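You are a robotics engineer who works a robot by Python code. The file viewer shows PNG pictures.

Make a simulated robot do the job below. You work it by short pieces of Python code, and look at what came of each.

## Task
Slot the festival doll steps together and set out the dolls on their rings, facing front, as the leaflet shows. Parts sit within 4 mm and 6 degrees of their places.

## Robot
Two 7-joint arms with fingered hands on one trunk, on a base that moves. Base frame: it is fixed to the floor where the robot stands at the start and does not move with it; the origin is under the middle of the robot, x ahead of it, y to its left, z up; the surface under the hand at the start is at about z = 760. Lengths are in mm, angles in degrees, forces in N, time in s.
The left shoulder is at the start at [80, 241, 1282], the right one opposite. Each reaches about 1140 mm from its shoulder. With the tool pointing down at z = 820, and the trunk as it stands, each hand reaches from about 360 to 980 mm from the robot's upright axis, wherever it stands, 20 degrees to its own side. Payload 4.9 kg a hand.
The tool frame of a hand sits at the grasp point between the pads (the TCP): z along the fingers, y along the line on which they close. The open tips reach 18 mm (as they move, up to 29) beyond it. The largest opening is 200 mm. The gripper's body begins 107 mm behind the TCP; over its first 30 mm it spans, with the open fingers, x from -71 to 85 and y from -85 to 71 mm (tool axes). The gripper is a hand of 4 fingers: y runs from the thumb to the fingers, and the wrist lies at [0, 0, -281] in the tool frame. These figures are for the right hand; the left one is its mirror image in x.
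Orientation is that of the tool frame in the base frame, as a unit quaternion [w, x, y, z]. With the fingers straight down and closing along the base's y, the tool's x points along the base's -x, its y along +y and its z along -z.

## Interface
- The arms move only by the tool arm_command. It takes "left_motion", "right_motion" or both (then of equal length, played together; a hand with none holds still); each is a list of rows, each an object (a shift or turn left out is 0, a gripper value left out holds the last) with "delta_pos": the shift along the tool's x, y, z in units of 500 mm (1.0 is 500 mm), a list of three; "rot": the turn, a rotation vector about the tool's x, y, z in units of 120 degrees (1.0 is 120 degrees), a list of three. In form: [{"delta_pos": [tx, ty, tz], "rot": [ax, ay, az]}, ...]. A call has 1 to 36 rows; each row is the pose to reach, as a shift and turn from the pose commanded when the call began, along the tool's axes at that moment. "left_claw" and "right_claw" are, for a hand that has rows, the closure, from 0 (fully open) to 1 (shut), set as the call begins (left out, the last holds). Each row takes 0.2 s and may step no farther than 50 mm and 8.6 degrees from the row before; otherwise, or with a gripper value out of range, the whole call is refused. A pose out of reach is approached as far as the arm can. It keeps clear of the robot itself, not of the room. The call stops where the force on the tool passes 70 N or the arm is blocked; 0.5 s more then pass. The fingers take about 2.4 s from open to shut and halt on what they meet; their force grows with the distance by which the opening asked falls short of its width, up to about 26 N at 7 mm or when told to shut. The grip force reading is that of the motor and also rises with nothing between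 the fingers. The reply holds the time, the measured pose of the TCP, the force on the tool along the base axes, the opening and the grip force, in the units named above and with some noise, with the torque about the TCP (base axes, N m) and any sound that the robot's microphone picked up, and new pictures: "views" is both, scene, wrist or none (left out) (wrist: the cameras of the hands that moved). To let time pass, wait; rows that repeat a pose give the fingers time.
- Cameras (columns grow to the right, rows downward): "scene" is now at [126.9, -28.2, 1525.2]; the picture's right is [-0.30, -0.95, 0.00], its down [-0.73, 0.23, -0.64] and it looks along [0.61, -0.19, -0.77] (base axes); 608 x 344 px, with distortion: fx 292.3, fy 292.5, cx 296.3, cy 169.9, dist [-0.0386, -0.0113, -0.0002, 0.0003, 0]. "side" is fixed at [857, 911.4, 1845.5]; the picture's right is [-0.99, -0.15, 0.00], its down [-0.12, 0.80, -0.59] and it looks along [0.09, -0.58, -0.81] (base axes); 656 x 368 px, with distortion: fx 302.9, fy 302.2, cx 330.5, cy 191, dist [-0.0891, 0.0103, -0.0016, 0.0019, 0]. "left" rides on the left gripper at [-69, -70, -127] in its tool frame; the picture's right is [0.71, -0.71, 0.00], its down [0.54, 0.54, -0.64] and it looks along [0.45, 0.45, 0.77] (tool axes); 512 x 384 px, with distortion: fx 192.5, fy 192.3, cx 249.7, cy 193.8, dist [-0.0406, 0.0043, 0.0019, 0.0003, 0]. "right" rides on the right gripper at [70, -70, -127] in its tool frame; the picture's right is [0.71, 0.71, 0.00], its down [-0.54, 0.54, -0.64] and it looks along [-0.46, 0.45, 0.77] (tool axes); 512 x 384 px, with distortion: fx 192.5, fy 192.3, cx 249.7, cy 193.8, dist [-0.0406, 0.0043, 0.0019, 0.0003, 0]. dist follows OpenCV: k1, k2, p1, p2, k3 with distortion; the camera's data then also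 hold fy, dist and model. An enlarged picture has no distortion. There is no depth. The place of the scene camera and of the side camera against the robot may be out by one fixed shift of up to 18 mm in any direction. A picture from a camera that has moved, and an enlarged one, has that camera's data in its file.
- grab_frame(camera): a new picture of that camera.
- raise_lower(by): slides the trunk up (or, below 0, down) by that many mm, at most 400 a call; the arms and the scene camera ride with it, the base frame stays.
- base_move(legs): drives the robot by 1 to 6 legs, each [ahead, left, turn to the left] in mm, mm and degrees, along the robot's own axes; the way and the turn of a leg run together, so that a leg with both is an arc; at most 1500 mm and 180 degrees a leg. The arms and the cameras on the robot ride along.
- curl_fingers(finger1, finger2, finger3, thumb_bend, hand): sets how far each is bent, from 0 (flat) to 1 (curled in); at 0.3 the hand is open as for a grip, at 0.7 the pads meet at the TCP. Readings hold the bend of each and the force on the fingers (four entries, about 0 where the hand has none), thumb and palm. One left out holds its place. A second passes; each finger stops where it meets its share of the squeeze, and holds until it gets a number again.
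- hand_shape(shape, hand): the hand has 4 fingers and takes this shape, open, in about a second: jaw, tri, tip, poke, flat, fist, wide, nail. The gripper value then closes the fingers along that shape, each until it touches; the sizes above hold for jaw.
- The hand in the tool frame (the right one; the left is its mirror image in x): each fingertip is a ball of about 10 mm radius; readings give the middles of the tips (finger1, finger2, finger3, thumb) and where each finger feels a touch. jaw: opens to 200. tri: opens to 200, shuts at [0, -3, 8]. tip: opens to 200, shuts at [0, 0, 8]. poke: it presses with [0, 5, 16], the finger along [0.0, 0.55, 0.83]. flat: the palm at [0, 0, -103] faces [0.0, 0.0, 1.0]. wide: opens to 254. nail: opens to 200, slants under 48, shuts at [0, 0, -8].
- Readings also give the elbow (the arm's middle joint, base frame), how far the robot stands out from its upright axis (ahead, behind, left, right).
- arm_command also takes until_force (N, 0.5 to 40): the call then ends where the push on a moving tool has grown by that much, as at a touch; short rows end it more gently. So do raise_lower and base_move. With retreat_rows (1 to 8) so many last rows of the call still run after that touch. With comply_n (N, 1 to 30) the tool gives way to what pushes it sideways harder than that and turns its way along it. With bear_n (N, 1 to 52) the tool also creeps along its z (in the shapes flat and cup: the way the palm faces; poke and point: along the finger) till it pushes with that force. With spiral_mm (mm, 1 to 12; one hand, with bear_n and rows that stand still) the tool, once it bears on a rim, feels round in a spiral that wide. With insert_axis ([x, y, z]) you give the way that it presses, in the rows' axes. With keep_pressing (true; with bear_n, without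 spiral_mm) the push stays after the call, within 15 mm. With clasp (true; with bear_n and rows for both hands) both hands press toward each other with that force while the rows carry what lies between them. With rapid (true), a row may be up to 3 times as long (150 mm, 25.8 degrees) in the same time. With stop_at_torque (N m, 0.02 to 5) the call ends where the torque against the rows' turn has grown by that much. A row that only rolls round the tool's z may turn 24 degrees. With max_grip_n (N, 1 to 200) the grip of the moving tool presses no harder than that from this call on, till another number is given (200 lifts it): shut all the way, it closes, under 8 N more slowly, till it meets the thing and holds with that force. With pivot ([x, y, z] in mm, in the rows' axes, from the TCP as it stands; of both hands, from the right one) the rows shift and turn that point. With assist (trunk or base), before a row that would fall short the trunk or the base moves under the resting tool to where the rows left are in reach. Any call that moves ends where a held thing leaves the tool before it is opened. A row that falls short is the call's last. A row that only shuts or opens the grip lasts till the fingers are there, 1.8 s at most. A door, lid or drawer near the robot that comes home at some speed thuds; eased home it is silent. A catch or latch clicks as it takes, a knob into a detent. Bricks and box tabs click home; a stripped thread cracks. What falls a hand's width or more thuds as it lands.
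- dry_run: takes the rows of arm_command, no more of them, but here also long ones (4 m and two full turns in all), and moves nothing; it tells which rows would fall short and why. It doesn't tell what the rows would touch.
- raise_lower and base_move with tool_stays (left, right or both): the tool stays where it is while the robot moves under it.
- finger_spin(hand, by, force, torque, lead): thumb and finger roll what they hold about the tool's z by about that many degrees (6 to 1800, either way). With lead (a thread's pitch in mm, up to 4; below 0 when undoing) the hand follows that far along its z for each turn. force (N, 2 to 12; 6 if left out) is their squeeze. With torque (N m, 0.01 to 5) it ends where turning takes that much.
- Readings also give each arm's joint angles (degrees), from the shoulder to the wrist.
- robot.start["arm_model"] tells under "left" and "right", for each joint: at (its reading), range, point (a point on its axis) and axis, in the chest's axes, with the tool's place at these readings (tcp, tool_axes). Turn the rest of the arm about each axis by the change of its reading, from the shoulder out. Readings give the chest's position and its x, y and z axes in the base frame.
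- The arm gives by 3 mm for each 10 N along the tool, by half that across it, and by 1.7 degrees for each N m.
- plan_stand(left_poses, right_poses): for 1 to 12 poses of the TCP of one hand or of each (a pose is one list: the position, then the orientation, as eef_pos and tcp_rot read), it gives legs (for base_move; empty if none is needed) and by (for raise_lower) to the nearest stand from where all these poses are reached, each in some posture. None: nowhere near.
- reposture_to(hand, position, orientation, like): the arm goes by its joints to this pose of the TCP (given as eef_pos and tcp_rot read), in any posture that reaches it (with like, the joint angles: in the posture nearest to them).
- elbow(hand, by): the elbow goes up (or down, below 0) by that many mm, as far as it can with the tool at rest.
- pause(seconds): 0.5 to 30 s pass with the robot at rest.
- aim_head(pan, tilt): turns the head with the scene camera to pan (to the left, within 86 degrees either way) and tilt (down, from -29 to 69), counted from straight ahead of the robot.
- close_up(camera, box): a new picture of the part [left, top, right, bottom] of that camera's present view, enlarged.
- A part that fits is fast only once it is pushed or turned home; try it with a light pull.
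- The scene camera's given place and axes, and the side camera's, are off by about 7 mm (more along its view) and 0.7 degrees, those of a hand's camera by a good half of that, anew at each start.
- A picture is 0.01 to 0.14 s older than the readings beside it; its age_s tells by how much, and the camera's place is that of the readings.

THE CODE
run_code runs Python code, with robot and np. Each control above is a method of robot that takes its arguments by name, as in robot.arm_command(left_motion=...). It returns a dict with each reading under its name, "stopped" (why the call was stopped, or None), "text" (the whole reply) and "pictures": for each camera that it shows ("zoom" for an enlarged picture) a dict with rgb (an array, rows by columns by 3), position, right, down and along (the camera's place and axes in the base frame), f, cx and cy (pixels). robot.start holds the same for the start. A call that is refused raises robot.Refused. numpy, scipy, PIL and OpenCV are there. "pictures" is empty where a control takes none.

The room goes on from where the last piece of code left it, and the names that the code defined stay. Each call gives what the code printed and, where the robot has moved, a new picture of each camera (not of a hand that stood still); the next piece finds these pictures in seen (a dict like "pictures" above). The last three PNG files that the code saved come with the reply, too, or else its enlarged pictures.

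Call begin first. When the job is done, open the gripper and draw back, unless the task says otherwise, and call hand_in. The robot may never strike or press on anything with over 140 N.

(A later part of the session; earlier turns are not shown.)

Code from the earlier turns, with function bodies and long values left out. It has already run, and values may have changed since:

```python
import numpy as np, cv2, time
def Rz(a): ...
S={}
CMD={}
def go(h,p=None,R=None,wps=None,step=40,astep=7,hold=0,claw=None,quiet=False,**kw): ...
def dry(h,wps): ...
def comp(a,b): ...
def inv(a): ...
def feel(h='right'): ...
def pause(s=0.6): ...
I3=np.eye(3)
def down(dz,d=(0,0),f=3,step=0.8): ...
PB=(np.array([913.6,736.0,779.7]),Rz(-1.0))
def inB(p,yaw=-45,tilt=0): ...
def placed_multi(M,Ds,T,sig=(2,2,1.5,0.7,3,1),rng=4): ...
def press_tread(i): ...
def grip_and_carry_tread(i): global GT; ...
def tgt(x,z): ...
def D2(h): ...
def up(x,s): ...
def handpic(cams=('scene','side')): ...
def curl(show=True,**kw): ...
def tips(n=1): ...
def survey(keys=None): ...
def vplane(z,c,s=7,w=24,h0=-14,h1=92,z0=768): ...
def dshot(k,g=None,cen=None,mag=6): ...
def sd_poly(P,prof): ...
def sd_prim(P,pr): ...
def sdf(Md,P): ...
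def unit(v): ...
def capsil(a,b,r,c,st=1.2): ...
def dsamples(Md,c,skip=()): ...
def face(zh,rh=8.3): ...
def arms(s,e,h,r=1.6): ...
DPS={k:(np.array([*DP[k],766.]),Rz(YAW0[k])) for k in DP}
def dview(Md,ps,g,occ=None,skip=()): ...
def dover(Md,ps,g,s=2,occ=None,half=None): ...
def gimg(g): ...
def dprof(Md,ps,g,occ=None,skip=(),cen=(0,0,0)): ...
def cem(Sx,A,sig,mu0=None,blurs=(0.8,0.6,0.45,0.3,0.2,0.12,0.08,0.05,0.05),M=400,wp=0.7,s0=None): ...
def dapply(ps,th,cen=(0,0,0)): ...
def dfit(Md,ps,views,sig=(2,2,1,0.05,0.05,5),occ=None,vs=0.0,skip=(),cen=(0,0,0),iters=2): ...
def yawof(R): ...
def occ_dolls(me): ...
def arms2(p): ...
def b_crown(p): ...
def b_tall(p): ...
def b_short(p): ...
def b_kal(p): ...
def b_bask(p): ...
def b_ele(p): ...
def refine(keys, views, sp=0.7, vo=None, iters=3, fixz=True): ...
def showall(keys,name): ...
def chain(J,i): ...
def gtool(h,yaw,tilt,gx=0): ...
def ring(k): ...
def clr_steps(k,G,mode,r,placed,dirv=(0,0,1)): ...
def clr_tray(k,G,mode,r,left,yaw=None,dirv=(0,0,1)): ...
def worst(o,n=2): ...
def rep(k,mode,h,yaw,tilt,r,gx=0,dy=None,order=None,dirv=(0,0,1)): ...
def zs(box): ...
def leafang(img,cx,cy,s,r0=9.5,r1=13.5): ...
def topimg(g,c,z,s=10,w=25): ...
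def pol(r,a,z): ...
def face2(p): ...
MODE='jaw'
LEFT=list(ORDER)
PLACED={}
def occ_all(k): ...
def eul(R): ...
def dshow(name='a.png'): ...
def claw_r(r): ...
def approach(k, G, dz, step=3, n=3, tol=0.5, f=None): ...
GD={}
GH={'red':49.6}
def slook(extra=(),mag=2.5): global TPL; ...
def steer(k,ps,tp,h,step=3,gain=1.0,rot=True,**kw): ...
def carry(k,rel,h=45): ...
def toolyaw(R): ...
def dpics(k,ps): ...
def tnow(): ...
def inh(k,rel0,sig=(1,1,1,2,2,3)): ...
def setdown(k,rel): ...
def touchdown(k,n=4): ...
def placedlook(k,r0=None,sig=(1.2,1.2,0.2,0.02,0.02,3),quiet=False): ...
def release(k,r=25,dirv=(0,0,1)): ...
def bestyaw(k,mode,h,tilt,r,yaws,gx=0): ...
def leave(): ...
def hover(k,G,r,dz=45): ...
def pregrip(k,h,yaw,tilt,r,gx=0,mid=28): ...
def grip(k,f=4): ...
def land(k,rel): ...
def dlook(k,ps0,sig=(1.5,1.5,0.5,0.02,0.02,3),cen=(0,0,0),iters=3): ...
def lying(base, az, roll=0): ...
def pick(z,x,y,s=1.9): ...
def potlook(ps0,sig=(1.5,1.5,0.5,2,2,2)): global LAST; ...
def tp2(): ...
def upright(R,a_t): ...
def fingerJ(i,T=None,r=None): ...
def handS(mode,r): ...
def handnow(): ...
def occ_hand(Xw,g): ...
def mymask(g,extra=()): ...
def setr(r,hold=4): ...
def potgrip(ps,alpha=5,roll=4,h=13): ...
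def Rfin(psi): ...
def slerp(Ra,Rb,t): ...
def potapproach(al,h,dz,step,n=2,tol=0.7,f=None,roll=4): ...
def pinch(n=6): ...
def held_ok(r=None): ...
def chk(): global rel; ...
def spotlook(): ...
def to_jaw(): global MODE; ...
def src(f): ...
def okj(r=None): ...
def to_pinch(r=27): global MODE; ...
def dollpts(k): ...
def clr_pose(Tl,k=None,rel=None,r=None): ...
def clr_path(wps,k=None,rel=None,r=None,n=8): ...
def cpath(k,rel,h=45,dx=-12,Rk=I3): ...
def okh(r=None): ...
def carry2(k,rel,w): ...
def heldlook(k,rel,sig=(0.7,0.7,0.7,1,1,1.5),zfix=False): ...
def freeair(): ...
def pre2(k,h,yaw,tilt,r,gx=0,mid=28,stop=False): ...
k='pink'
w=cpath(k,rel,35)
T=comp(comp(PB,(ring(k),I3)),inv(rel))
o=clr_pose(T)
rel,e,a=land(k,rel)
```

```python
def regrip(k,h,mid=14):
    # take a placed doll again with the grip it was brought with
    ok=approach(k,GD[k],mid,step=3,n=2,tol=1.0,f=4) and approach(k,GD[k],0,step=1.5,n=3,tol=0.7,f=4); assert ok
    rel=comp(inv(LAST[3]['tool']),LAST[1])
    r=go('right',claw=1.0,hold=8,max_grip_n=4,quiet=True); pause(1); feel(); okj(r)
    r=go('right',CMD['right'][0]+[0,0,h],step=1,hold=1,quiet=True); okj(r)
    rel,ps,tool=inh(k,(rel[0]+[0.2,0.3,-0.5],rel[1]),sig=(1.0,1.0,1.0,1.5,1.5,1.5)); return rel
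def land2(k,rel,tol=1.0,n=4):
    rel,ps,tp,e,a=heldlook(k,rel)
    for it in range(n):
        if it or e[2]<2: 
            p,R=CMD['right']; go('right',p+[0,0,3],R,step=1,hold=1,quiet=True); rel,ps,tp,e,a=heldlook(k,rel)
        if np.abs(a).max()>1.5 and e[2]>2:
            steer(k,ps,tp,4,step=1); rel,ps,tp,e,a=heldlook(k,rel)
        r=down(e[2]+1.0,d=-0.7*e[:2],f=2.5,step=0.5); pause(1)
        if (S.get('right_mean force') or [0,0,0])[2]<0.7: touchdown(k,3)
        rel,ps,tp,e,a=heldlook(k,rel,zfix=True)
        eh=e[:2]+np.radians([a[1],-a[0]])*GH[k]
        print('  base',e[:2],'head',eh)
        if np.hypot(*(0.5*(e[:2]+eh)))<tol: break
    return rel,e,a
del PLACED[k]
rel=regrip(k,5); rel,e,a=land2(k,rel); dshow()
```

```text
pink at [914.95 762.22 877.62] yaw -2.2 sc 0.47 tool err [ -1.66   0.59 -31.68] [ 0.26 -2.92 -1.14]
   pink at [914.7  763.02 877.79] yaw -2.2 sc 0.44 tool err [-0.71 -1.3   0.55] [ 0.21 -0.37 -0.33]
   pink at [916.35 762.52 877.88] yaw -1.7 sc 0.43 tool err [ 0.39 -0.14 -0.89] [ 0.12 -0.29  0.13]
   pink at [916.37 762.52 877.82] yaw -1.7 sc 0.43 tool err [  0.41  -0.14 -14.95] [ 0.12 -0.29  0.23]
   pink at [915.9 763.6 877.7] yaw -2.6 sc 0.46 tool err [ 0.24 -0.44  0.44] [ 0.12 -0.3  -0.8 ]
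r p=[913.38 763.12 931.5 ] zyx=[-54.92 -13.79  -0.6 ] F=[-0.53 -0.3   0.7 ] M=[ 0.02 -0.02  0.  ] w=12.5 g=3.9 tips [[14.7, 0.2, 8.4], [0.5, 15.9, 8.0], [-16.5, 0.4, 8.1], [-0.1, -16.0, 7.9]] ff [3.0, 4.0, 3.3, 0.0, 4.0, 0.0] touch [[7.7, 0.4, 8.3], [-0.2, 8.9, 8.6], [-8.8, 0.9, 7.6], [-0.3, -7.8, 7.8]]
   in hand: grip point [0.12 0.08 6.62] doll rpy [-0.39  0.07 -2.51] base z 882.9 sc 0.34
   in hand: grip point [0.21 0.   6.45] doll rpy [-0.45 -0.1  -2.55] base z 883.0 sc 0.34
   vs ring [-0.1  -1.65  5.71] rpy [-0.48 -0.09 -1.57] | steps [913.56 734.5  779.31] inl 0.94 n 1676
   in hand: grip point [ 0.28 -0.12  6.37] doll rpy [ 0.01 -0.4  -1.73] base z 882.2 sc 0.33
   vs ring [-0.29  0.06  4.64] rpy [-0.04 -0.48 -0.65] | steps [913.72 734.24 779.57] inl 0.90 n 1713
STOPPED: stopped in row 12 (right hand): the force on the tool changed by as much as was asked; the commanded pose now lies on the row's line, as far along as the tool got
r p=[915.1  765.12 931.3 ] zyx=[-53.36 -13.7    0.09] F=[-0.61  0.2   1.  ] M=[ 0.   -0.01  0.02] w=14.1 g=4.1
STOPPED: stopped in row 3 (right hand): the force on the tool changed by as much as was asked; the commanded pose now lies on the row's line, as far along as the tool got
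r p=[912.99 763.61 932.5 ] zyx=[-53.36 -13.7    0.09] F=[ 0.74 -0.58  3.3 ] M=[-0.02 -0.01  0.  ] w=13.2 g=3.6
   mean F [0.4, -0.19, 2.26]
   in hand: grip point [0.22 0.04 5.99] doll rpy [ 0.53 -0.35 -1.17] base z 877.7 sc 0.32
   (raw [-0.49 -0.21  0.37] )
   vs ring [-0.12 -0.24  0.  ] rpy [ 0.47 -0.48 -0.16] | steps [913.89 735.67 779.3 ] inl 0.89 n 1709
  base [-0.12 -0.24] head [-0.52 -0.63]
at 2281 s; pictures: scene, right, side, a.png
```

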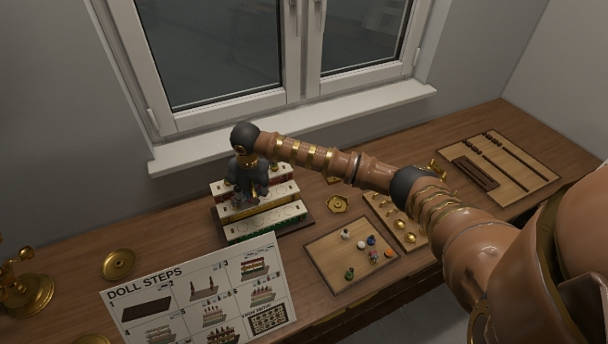

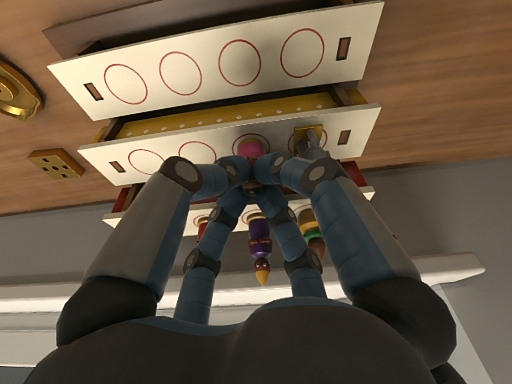

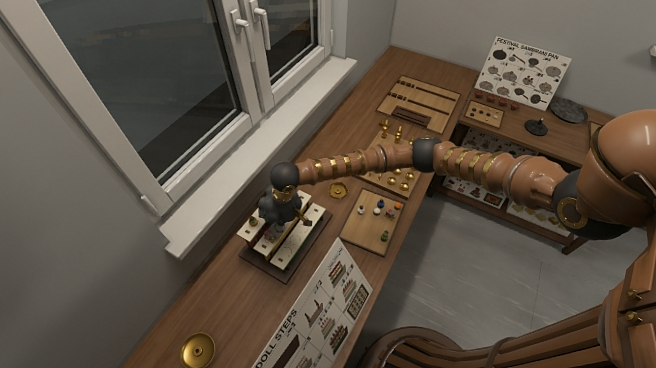

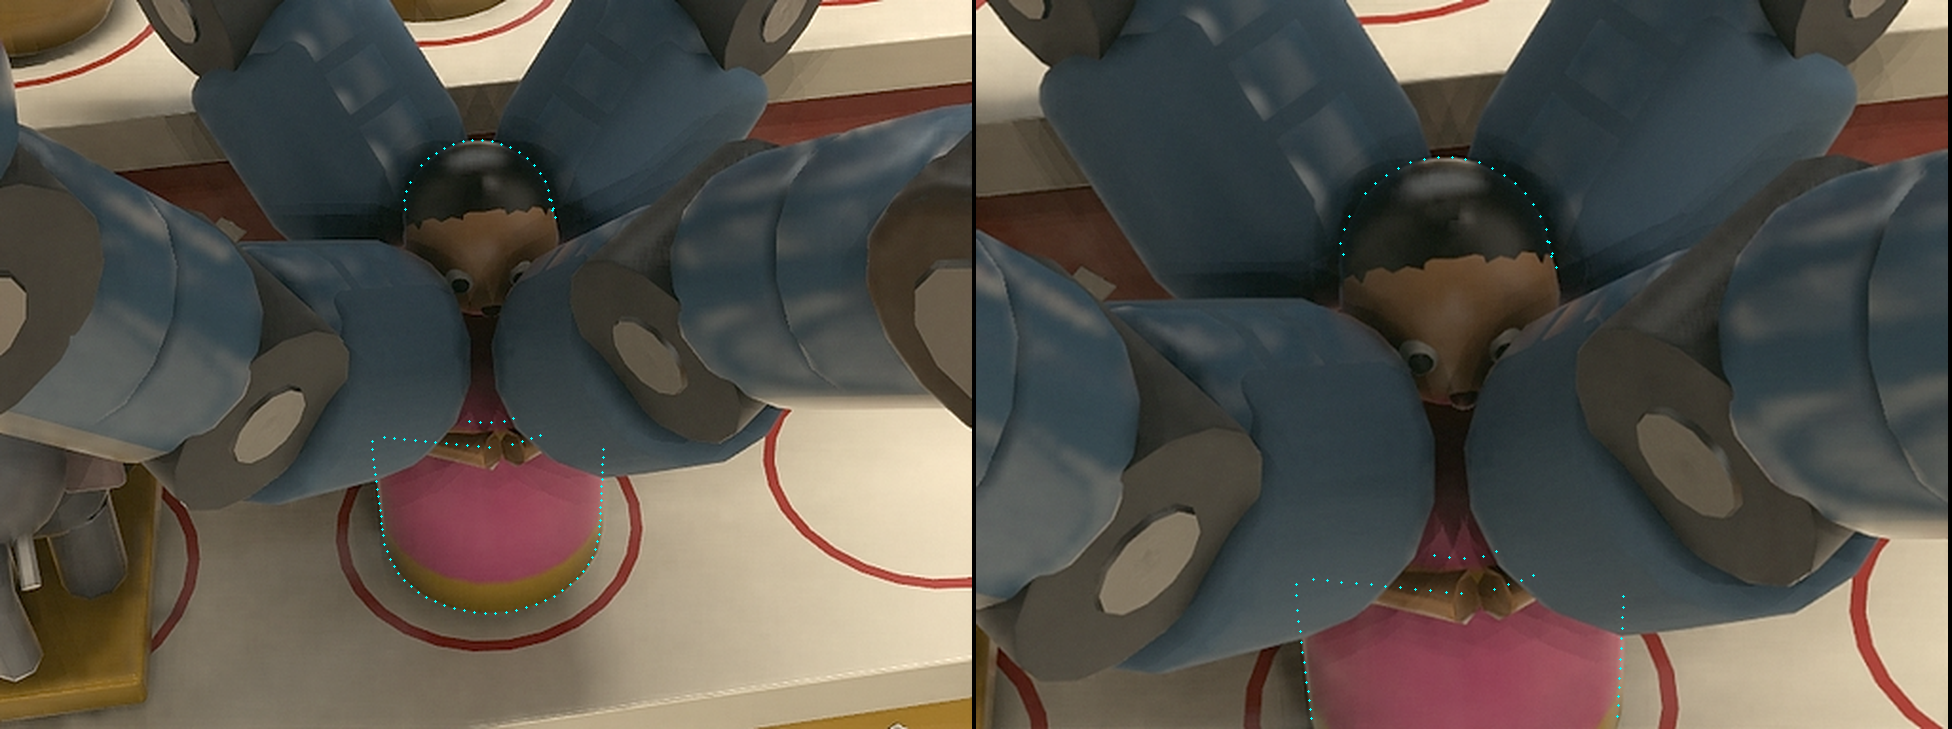

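```python
def release2(k,e,a,r=24,dirv=(0,0,1)):
    PLACED[k]=(ring(k)+e,Rz(a[2])); b=0.3+(110-r)/250
    if MODE=='jaw': curl(show=False,finger1=b,finger2=b,finger3=b,thumb_bend=b)
    else: curl(show=False,finger1=b,finger3=b)
    pause(2); feel(); assert max(S['right_finger forces'])<0.5
    if MODE=='jaw': go('right',claw=claw_r(r),hold=2,quiet=True); feel()
    if k in LEFT: LEFT.remove(k)
    placedlook(k)
    p,R=CMD['right']; d=np.array(dirv,float); go('right',p+d*25,R,step=2,quiet=True); go('right',p+d*25+[0,0,25],R,step=5,hold=2,quiet=True)
    placedlook(k); dshow()
release2(k,e,a,24)
```

```text
r p=[912.26 763.56 929.5 ] zyx=[-53.36 -13.7    0.09] F=[-0.21  0.56 -0.1 ] M=[ 0.01 -0.01 -0.02] w=19.4 g=0.1 tips [[25.1, 0.2, 8.4], [0.3, 23.9, 7.6], [-23.9, 0.4, 7.9], [0.7, -23.6, 8.2]] ff [0.0, 0.0, 0.1, 0.0, 0.0, 0.0] touch None
r p=[912.26 763.56 929.5 ] zyx=[-53.36 -13.7    0.09] F=[-0.66 -0.24  0.1 ] M=[0.01 0.   0.02] w=28.3 g=0.1 tips [[23.5, -0.1, 8.2], [0.3, 23.9, 7.6], [-23.9, 0.4, 7.9], [0.7, -23.6, 8.2]] ff [0.0, 0.0, 0.0, 0.0, 0.0, 0.0] touch None
PLACED pink off ring [-0.41 -0.15] (dz 0.1) yaw 1.1 sc 0.45 inl 0.90
PLACED pink off ring [-0.35 -0.05] (dz 0.0) yaw 1.5 sc 0.47 inl 0.96
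at 2291 s; pictures: scene, right, side, a.png
```

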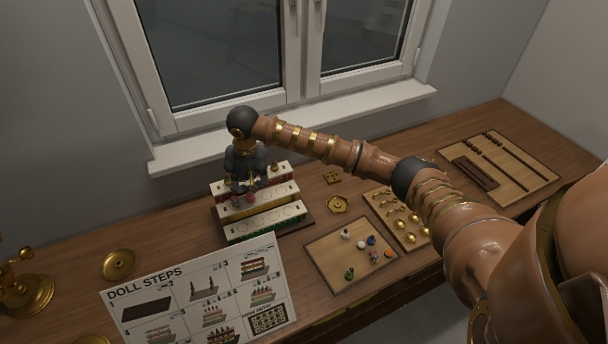

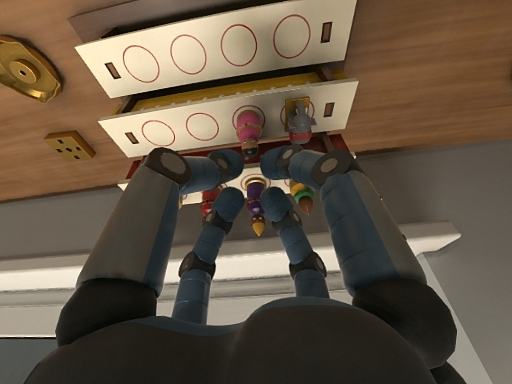

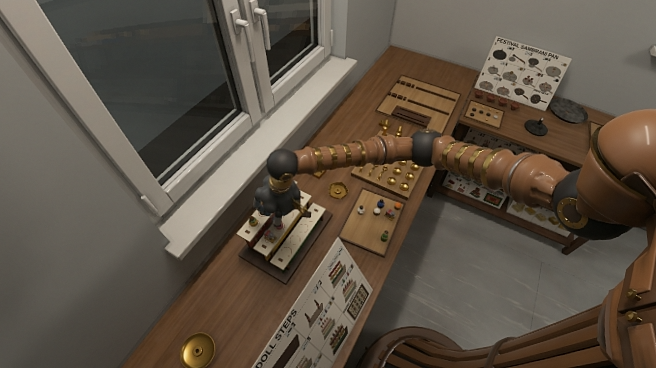

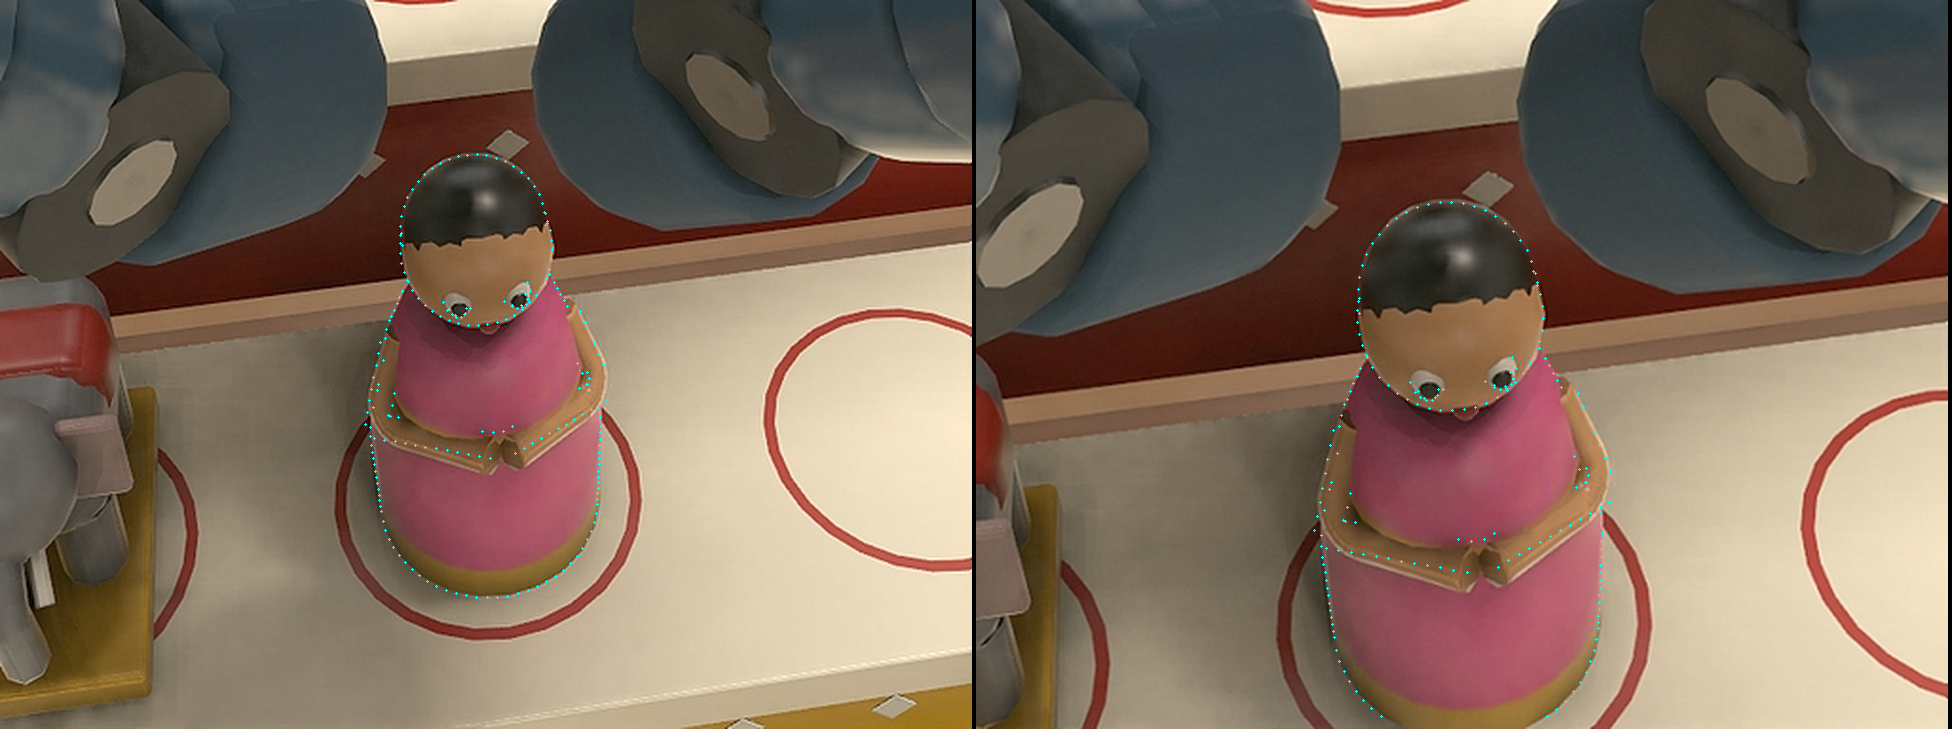

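```python
k='eleB'
for h in (24.5,27):
    for r in (24.5,26): print(h,r); bestyaw(k,'pinch',h,11,r,(-90,),gx=5)
freeair(); T=comp(DPS[k],gtool(27,-90,11,5)); go('right',[700,520,1010],T[1],step=22,hold=1,quiet=True)
to_pinch(25.5)
pre2(k,27,-90,11,25.5,gx=5,mid=28,stop=True)
```

```text
24.5 24.5
eleB yaw -90 | tray: obask 4.4 floor 11.5 | steps: kalA 10.4 steps 13.0
24.5 26
eleB yaw -90 | tray: obask 3.2 floor 11.5 | steps: kalA 10.4 steps 13.0
27 24.5
eleB yaw -90 | tray: obask 5.9 floor 14.0 | steps: kalA 11.1 steps 15.5
27 26
eleB yaw -90 | tray: obask 4.7 floor 14.0 | steps: kalA 11.1 steps 15.5
[0.63, 1.0, 0.63, 0.09]
r p=[ 698.49  521.12 1012.3 ] zyx=[-105.47  -10.66   -2.67] F=[-0.22  0.03  0.1 ] M=[ 0.03 -0.04 -0.07] w=141.7 g=0.0 tips [[26.8, 0.3, 7.5], [0.1, -26.3, -58.1], [-28.1, -0.4, 7.9], [0.5, -152.2, -19.7]] ff [0.0, 0.0, 0.0, 0.0, 0.0, 0.1] touch None
r p=[598.96 462.44 849.4 ] zyx=[-105.61  -10.68   -3.01] F=[ 0.01 -0.32  0.2 ] M=[ 0.01 -0.02 -0.01] w=141.6 g=0.0
joints [98.7, 69.5, -123.8, 121.8, 44.6, -68.1, 52.6]
   eleB at [595.18 459.94 767.35] yaw -15.2 sc 0.42 tool err [ -0.58  -2.17 -19.53] [ 0.07 -0.03  0.13]
   eleB at [594.96 458.97 767.15] yaw -15.1 sc 0.40 tool err [ 0.34  2.19 -1.18] [0.01 0.08 0.08]
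   eleB at [594.14 458.97 767.36] yaw -15.1 sc 0.40 tool err [ 0.25 -0.46  0.63] [0.06 0.03 0.15]
r p=[598.27 459.64 830.7 ] zyx=[-105.61  -10.68   -3.01] F=[0.38 0.14 0.5 ] M=[0.01 0.   0.  ] w=141.6 g=0.0 tips [[26.8, 0.3, 7.5], [0.1, -26.3, -58.1], [-27.5, -0.1, 8.4], [0.5, -152.2, -19.7]] ff [0.1, 0.0, 0.0, 0.0, 0.0, 0.0] touch None
at 2321 s; pictures: scene, right, side, a.png
```

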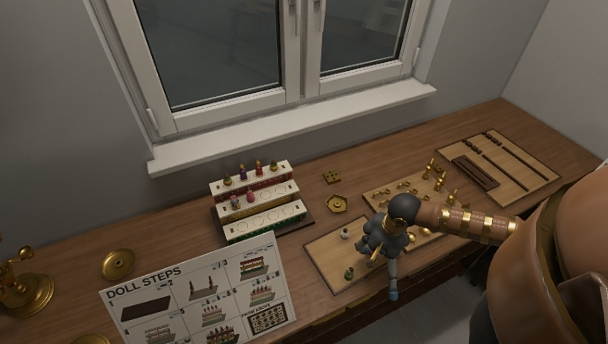

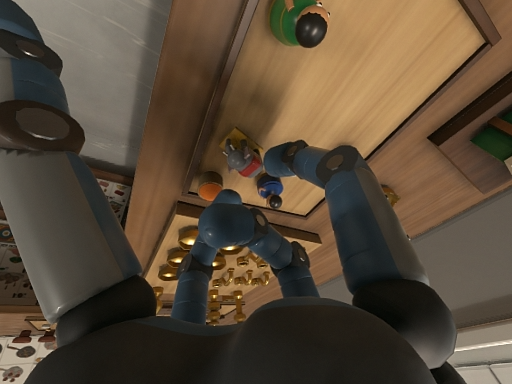

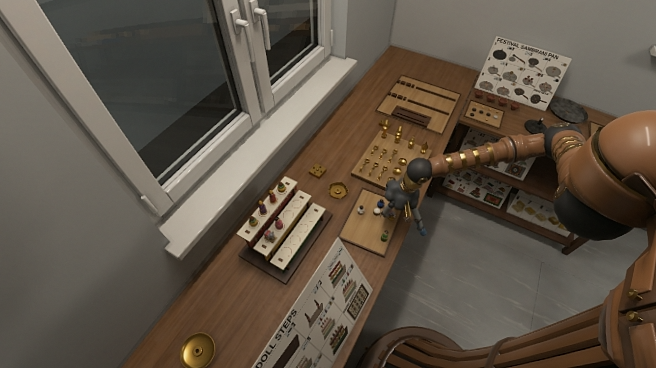

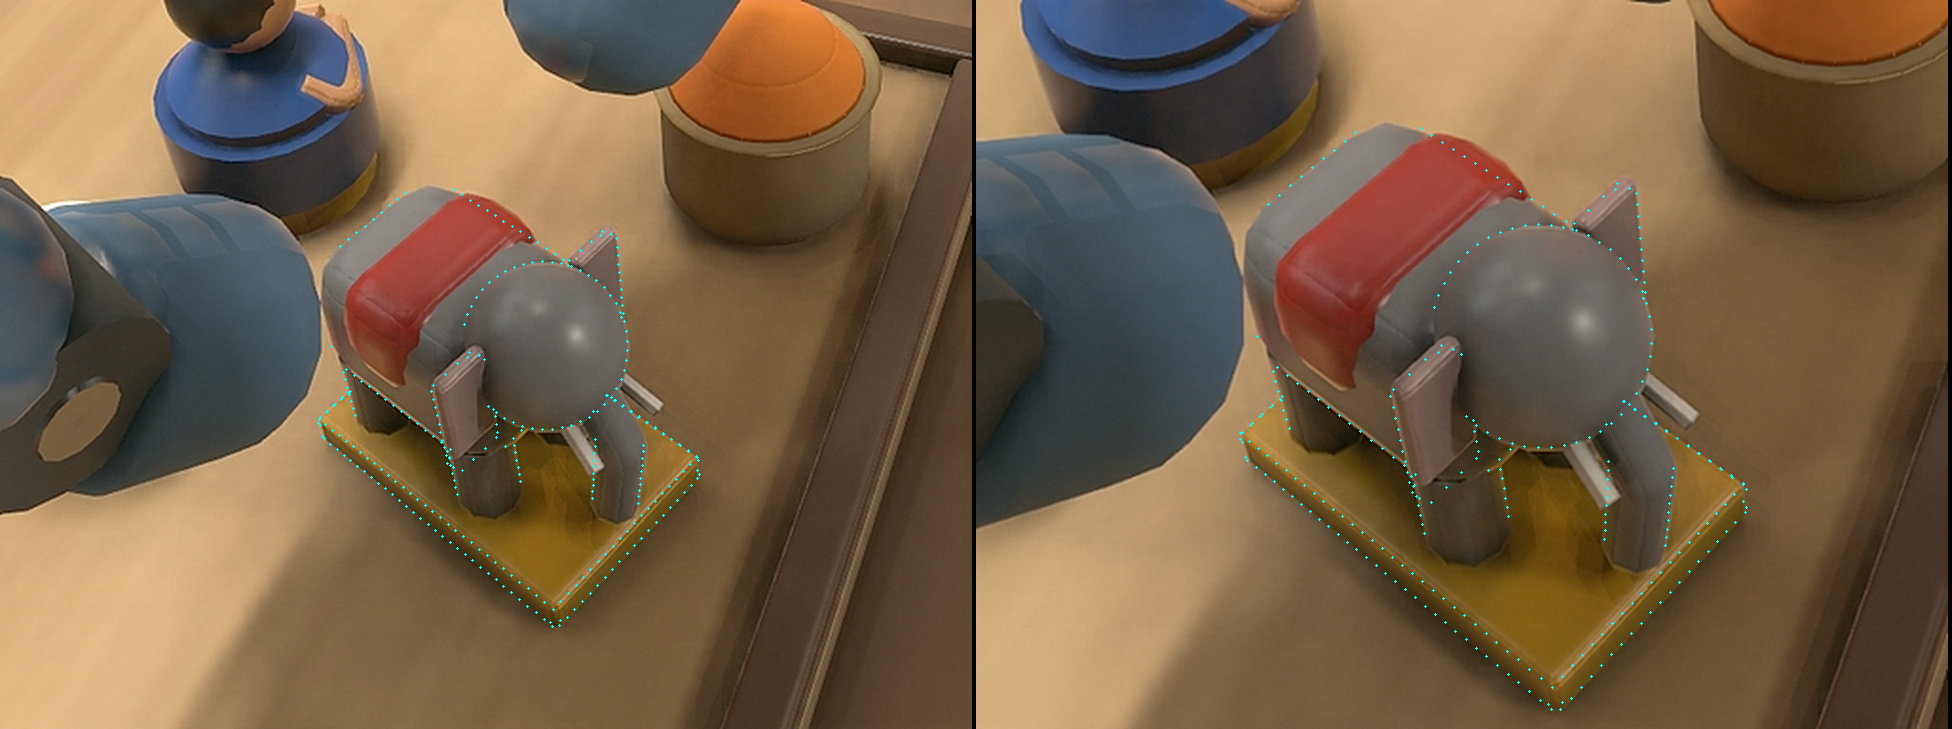

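```python
setr(24); feel()
ok=approach(k,GD[k],12,step=3,n=2,tol=1.0,f=4) and approach(k,GD[k],0,step=1.5,n=3,tol=0.7,f=4)
feel(); dshow()
```

```text
r p=[598.27 459.64 830.7 ] zyx=[-105.61  -10.68   -3.01] F=[1.14 0.09 0.4 ] M=[0.01 0.   0.01] w=141.3 g=0.0 tips [[24.7, 0.5, 8.1], [0.1, -26.3, -58.1], [-24.7, -0.8, 7.9], [0.5, -152.2, -19.7]] ff [0.0, 0.0, 0.0, 0.0, 0.0, 0.1] touch None
   eleB at [594.18 458.91 767.37] yaw -15.1 sc 0.40 tool err [  0.26  -0.41 -15.37] [0.06 0.03 0.18]
   eleB at [593.58 459.13 767.6 ] yaw -14.8 sc 0.39 tool err [-0.55 -0.31  0.83] [ 0.11 -0.    0.41]
   eleB at [593.58 459.14 767.6 ] yaw -14.8 sc 0.38 tool err [ -0.56  -0.3  -11.17] [ 0.11 -0.    0.41]
   eleB at [594.37 460.01 766.34] yaw -14.9 sc 0.37 tool err [ 1.13  0.68 -0.76] [ 0.   -0.    0.35]
   eleB at [593.75 459.46 767.49] yaw -14.9 sc 0.37 tool err [-0.56  0.42 -0.82] [0.   0.01 0.37]
   eleB at [593.9  458.59 767.6 ] yaw -14.8 sc 0.38 tool err [-0.42 -0.1  -0.27] [-0.04  0.02  0.43]
r p=[598.75 459.5  803.2 ] zyx=[-105.61  -10.68   -3.01] F=[1.01 0.15 0.1 ] M=[-0.    0.03 -0.03] w=141.3 g=0.0 tips [[24.7, 0.5, 8.1], [0.1, -26.3, -58.1], [-24.7, -0.8, 7.9], [0.5, -152.2, -19.7]] ff [0.0, 0.0, 0.0, 0.1, 0.0, 0.0] touch None
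at 2332 s; pictures: scene, right, side, a.png
```

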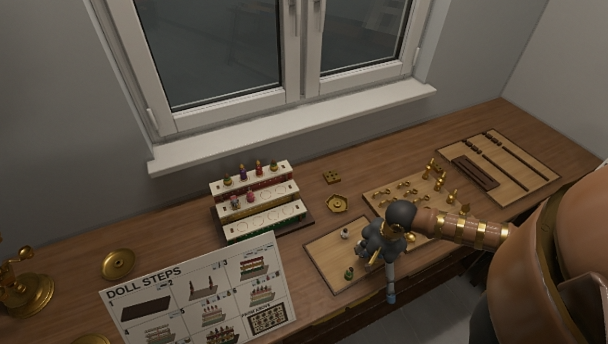

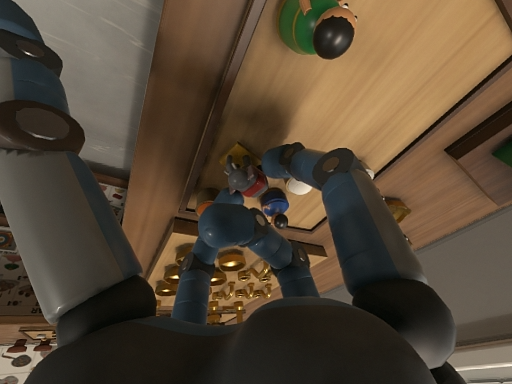

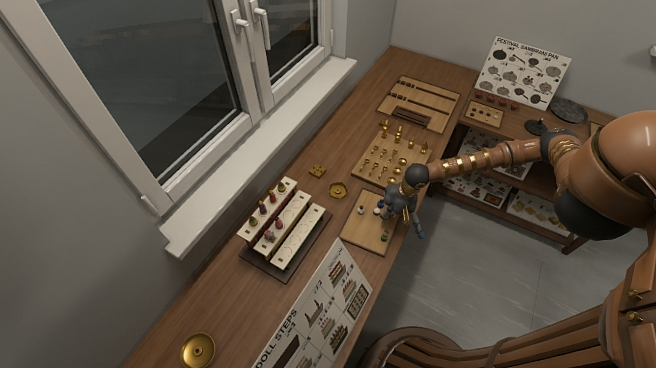

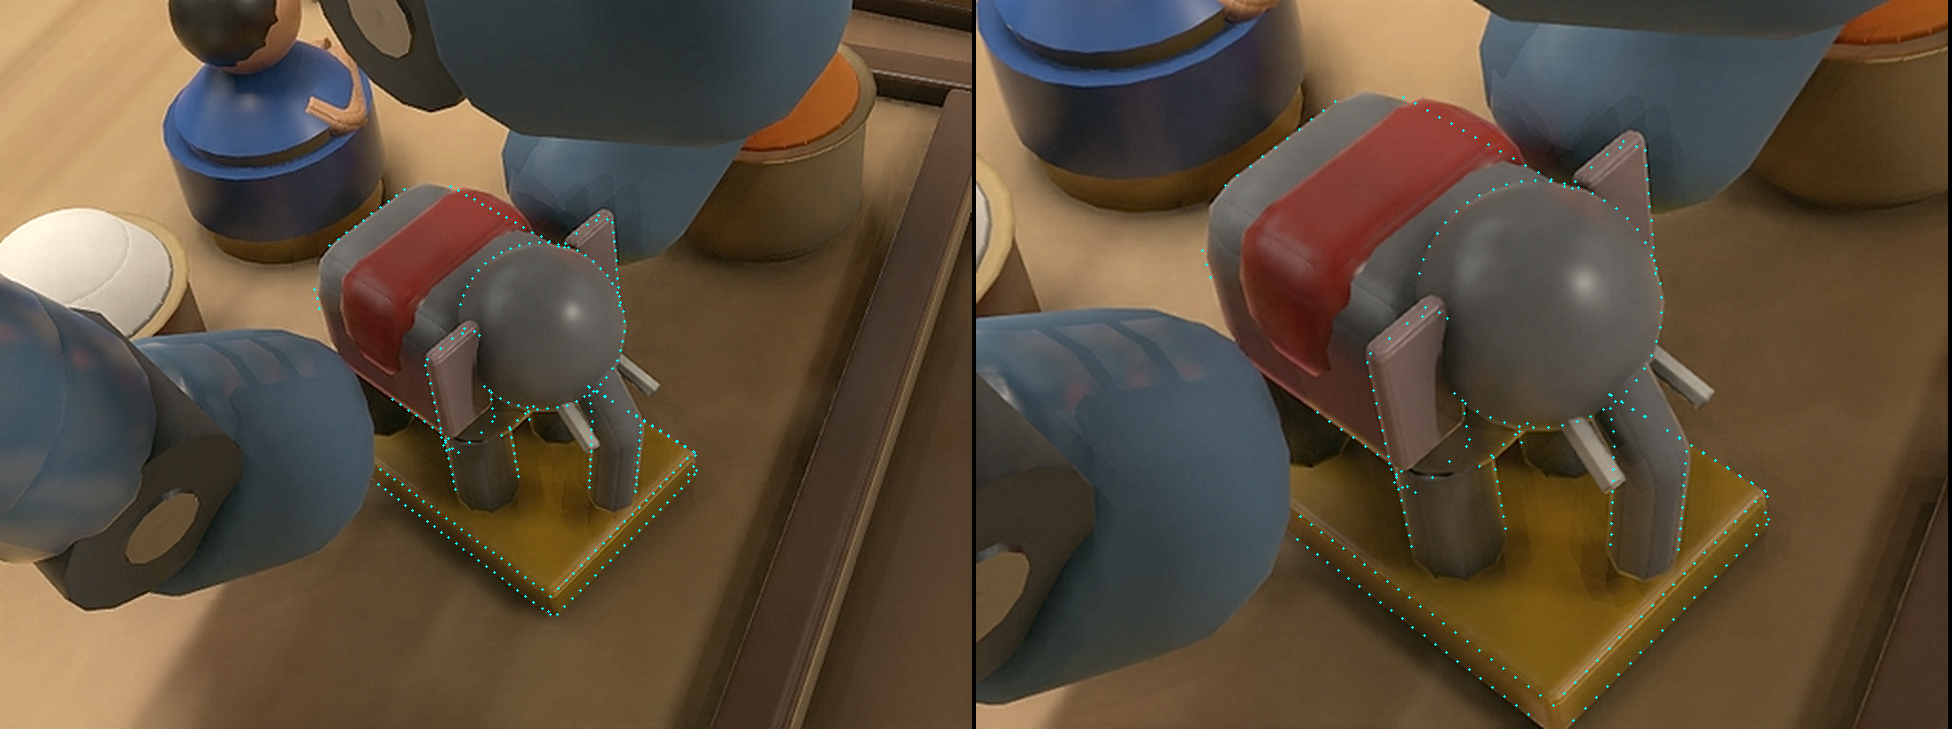

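```python
def gripP(k,lift=7):
    rel=comp(inv(LAST[3]['tool']),LAST[1])
    pinch(3); held_ok()
    r=go('right',CMD['right'][0]+[0,0,lift],step=0.8,hold=2,quiet=True); held_ok(r); feel()
    rel,ps,tool=inh(k,rel,sig=(1.5,1.5,1.5,3,3,2)); pause(4); rel,ps,tool=inh(k,rel,sig=(0.7,0.7,0.7,1.5,1.5,1.5)); dshow(); return rel
rel=gripP(k); w=cpath(k,rel,35); print(dry('right',w))
```

```text
[19.4, 1.1, 12.3] [-19.0, 0.7, 12.2] [2.6, 0.1, 2.5, 0.0, 0.1, 0.0] [-0.8, 0.0, 1.4]
   [19.4, 1.1, 12.3] [-19.0, 0.7, 12.2] [2.6, 0.0, 2.5, 0.0, 0.1, 0.0] [-0.6, 0.3, 1.4]
   [19.4, 1.1, 12.3] [-19.0, 0.7, 12.2] [2.5, 0.0, 2.5, 0.1, 0.0, 0.0] [-0.5, 0.0, 1.2]
r p=[598.52 459.84 803.9 ] zyx=[-105.61  -10.68   -3.01] F=[-0.47 -0.17  1.2 ] M=[0.02 0.02 0.01] w=142.0 g=2.6 tips [[19.4, 1.1, 12.3], [0.1, -26.3, -58.1], [-19.0, 0.7, 12.2], [0.5, -152.2, -19.7]] ff [2.5, 0.0, 2.5, 0.1, 0.0, 0.0] touch [[10.9, 0.2, 11.8], None, [-11.0, 0.4, 12.4], None]
r p=[597.49 459.46 808.7 ] zyx=[-105.61  -10.68   -3.01] F=[-0.28 -0.1  -0.2 ] M=[ 0.05  0.03 -0.02] w=142.3 g=2.1 tips [[19.4, 1.1, 12.3], [0.1, -26.3, -58.1], [-19.0, 0.7, 12.2], [0.5, -152.2, -19.7]] ff [2.1, 0.0, 2.1, 0.0, 0.0, 0.0] touch [[11.4, 0.9, 11.8], None, [-10.8, 0.4, 12.0], None]
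   in hand: grip point [ 0.16 -4.86  8.19] doll rpy [ -0.24  -1.32 -14.35] base z 773.3 sc 0.38
   in hand: grip point [ 0.14 -4.84  8.22] doll rpy [ -0.21  -1.28 -14.37] base z 773.3 sc 0.38
path clearance steps 13.3 kalA 27.2 red 38.8 purple 60.7
every row is in reach
right fingertips at the last pose, as now bent (base frame): [[1094.0, 316.0, 936.0], [1051.0, 313.0, 1000.0], [1080.0, 281.0, 936.0], [942.0, 357.0, 941.0]]
at 2343 s; pictures: scene, right, side, a.png
```

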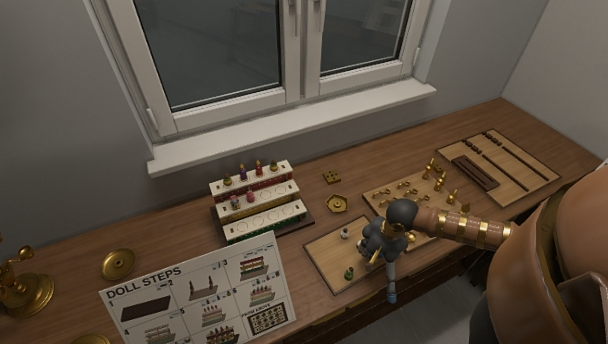

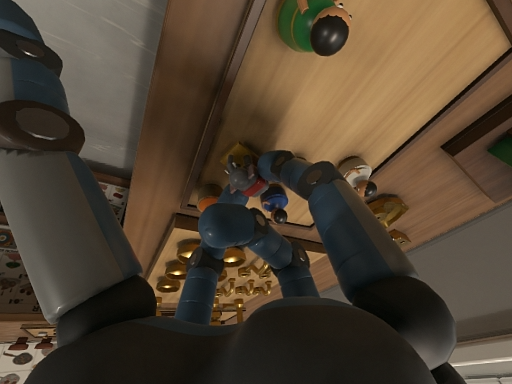

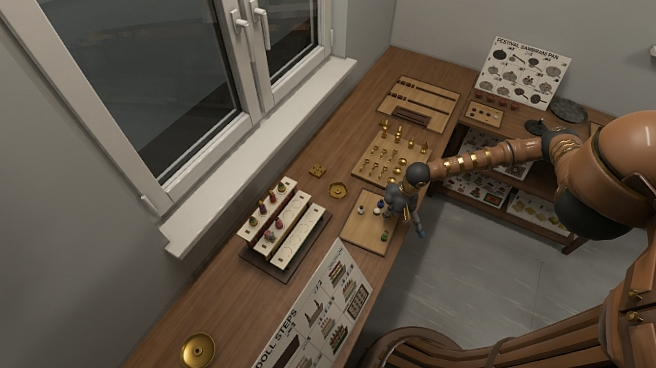

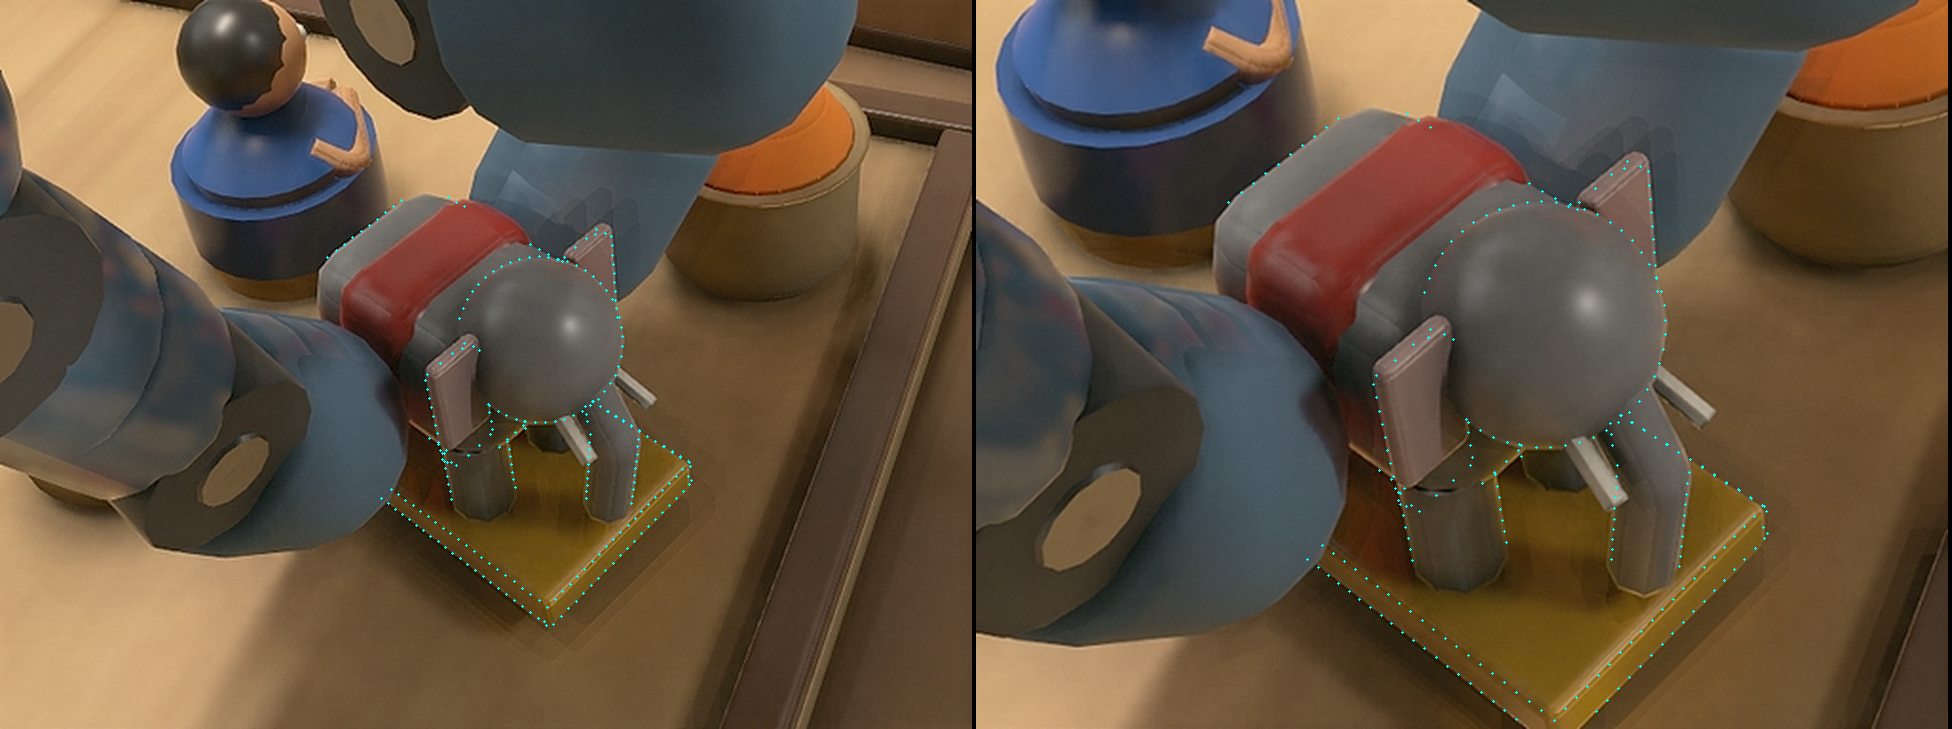

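```python
def bring(k,rel,w,minc=3,tol=1.0):
    carry2(k,rel,w)
    rel,ps,tp,e,a=heldlook(k,rel); dshow('b.png')
    T=comp(comp(PB,(ring(k),I3)),inv(rel)); o=clr_pose(T); print('final clearance',worst(o,4)); assert min(o.values())>minc and np.abs(a[:2]).max()<5 and np.abs(e[:2]).max()<6
    steer(k,ps,tp,14,step=3); rel,ps,tp,e,a=heldlook(k,rel)
    steer(k,ps,tp,4.5,step=2,rot=np.abs(a).max()>1.2)
    rel,e,a=land2(k,rel,tol); feel(); dshow(); return rel,e,a
rel,e,a=bring(k,rel,w)
```

```text
elbow [600.8, 175.1, 1304.9] joints [55.4, 73.5, -99.6, 90.5, 66.3, -73.2, 41.5]
r p=[916.87 652.97 947.8 ] zyx=[-92.04  -9.58  -0.29] F=[-0.16  0.15 -1.9 ] M=[-0.    0.04 -0.02] w=142.3 g=2.3
elbow [647.4, 190.8, 1299.6] joints [48.5, 72.2, -98.0, 89.2, 65.0, -75.3, 46.7]
   in hand: grip point [-0.05 -4.77  8.47] doll rpy [ 0.07 -0.23 -1.84] base z 912.7 sc 0.40
   vs ring [-0.2   0.11 34.16] rpy [ 0.05 -0.17 -0.89] | steps [914.52 735.25 780.52] inl 0.94 n 1174
final clearance kalA 10.1 steps 16.7 red 37.4 pink 37.8
   in hand: grip point [-0.01 -4.8   8.41] doll rpy [ 0.01 -0.07 -0.71] base z 892.2 sc 0.40
   vs ring [ 0.59 -0.32 14.17] rpy [-0.03  0.    0.21] | steps [914.88 736.04 780.11] inl 0.97 n 1208
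   in hand: grip point [ 0.01 -4.82  8.37] doll rpy [-0.03 -0.22 -0.5 ] base z 882.9 sc 0.40
   vs ring [0.5  0.28 4.82] rpy [ 0.03 -0.21  0.45] | steps [915.55 735.6  780.03] inl 0.95 n 1151
r p=[915.52 653.75 913.3 ] zyx=[-91.12  -9.51  -0.31] F=[0.38 0.14 1.5 ] M=[-0.    0.03 -0.01] w=142.3 g=2.7
   in hand: grip point [-0.15 -4.61  7.19] doll rpy [ 0.01 -0.15 -0.4 ] base z 877.1 sc 0.38
   (raw [-1.13  0.28 -0.12] )
   vs ring [-1.21  0.35  0.  ] rpy [-0.05 -0.28  0.47] | steps [914.44 735.42 779.25] inl 0.94 n 1162
  base [-1.21  0.35] head [-1.34  0.37]
   in hand: grip point [-0.04 -4.77  7.51] doll rpy [ 0.05 -0.88 -0.45] base z 879.1 sc 0.39
   vs ring [-0.8   0.63  2.26] rpy [-0.   -0.97  0.41] | steps [913.71 735.2  778.88] inl 0.94 n 1175
r p=[915.52 652.58 912.2 ] zyx=[-91.12  -9.51  -0.31] F=[ 0.02 -0.63  1.6 ] M=[-0.02 -0.02  0.  ] w=142.4 g=2.1
   in hand: grip point [-0.23 -4.32  6.31] doll rpy [-0.08 -0.36 -0.17] base z 877.9 sc 0.38
   (raw [-0.96 -0.42 -0.3 ] )
   vs ring [-1.16 -0.25  0.  ] rpy [-0.1  -0.32  0.67] | steps [915.92 735.26 780.21] inl 0.92 n 1132
  base [-1.16 -0.25] head [-1.31 -0.21]
   in hand: grip point [ 0.03 -4.65  6.48] doll rpy [-0.09 -1.01 -0.36] base z 879.6 sc 0.39
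   vs ring [-0.52  0.62  1.59] rpy [-0.11 -1.11  0.58] | steps [912.97 735.77 780.06] inl 0.95 n 1173
r p=[915.94 653.48 911.8 ] zyx=[-91.12  -9.51  -0.31] F=[-1.14 -0.09  1.1 ] M=[-0.02  0.02 -0.03] w=142.3 g=2.2
   in hand: grip point [ 0.03 -4.74  6.13] doll rpy [-0.13 -0.42 -0.21] base z 877.6 sc 0.38
   (raw [-0.22 -0.56  0.16] )
   vs ring [-0.11 -0.66  0.  ] rpy [-0.21 -0.47  0.72] | steps [915.59 734.89 779.55] inl 0.93 n 1134
  base [-0.11 -0.66] head [-0.33 -0.56]
r p=[915.94 653.48 911.8 ] zyx=[-91.12  -9.51  -0.31] F=[-0.37 -0.45  1.9 ] M=[ 0.01 -0.01  0.01] w=142.3 g=2.4 tips [[19.4, 1.1, 12.3], [0.1, -26.3, -58.1], [-19.0, 0.7, 12.2], [0.5, -152.2, -19.7]] ff [2.4, 0.1, 2.2, 0.1, 0.1, 0.0] touch [[11.1, 1.2, 12.2], None, [-10.9, 1.4, 12.2], None]
at 2376 s; pictures: scene, right, side, b.png, a.png
```

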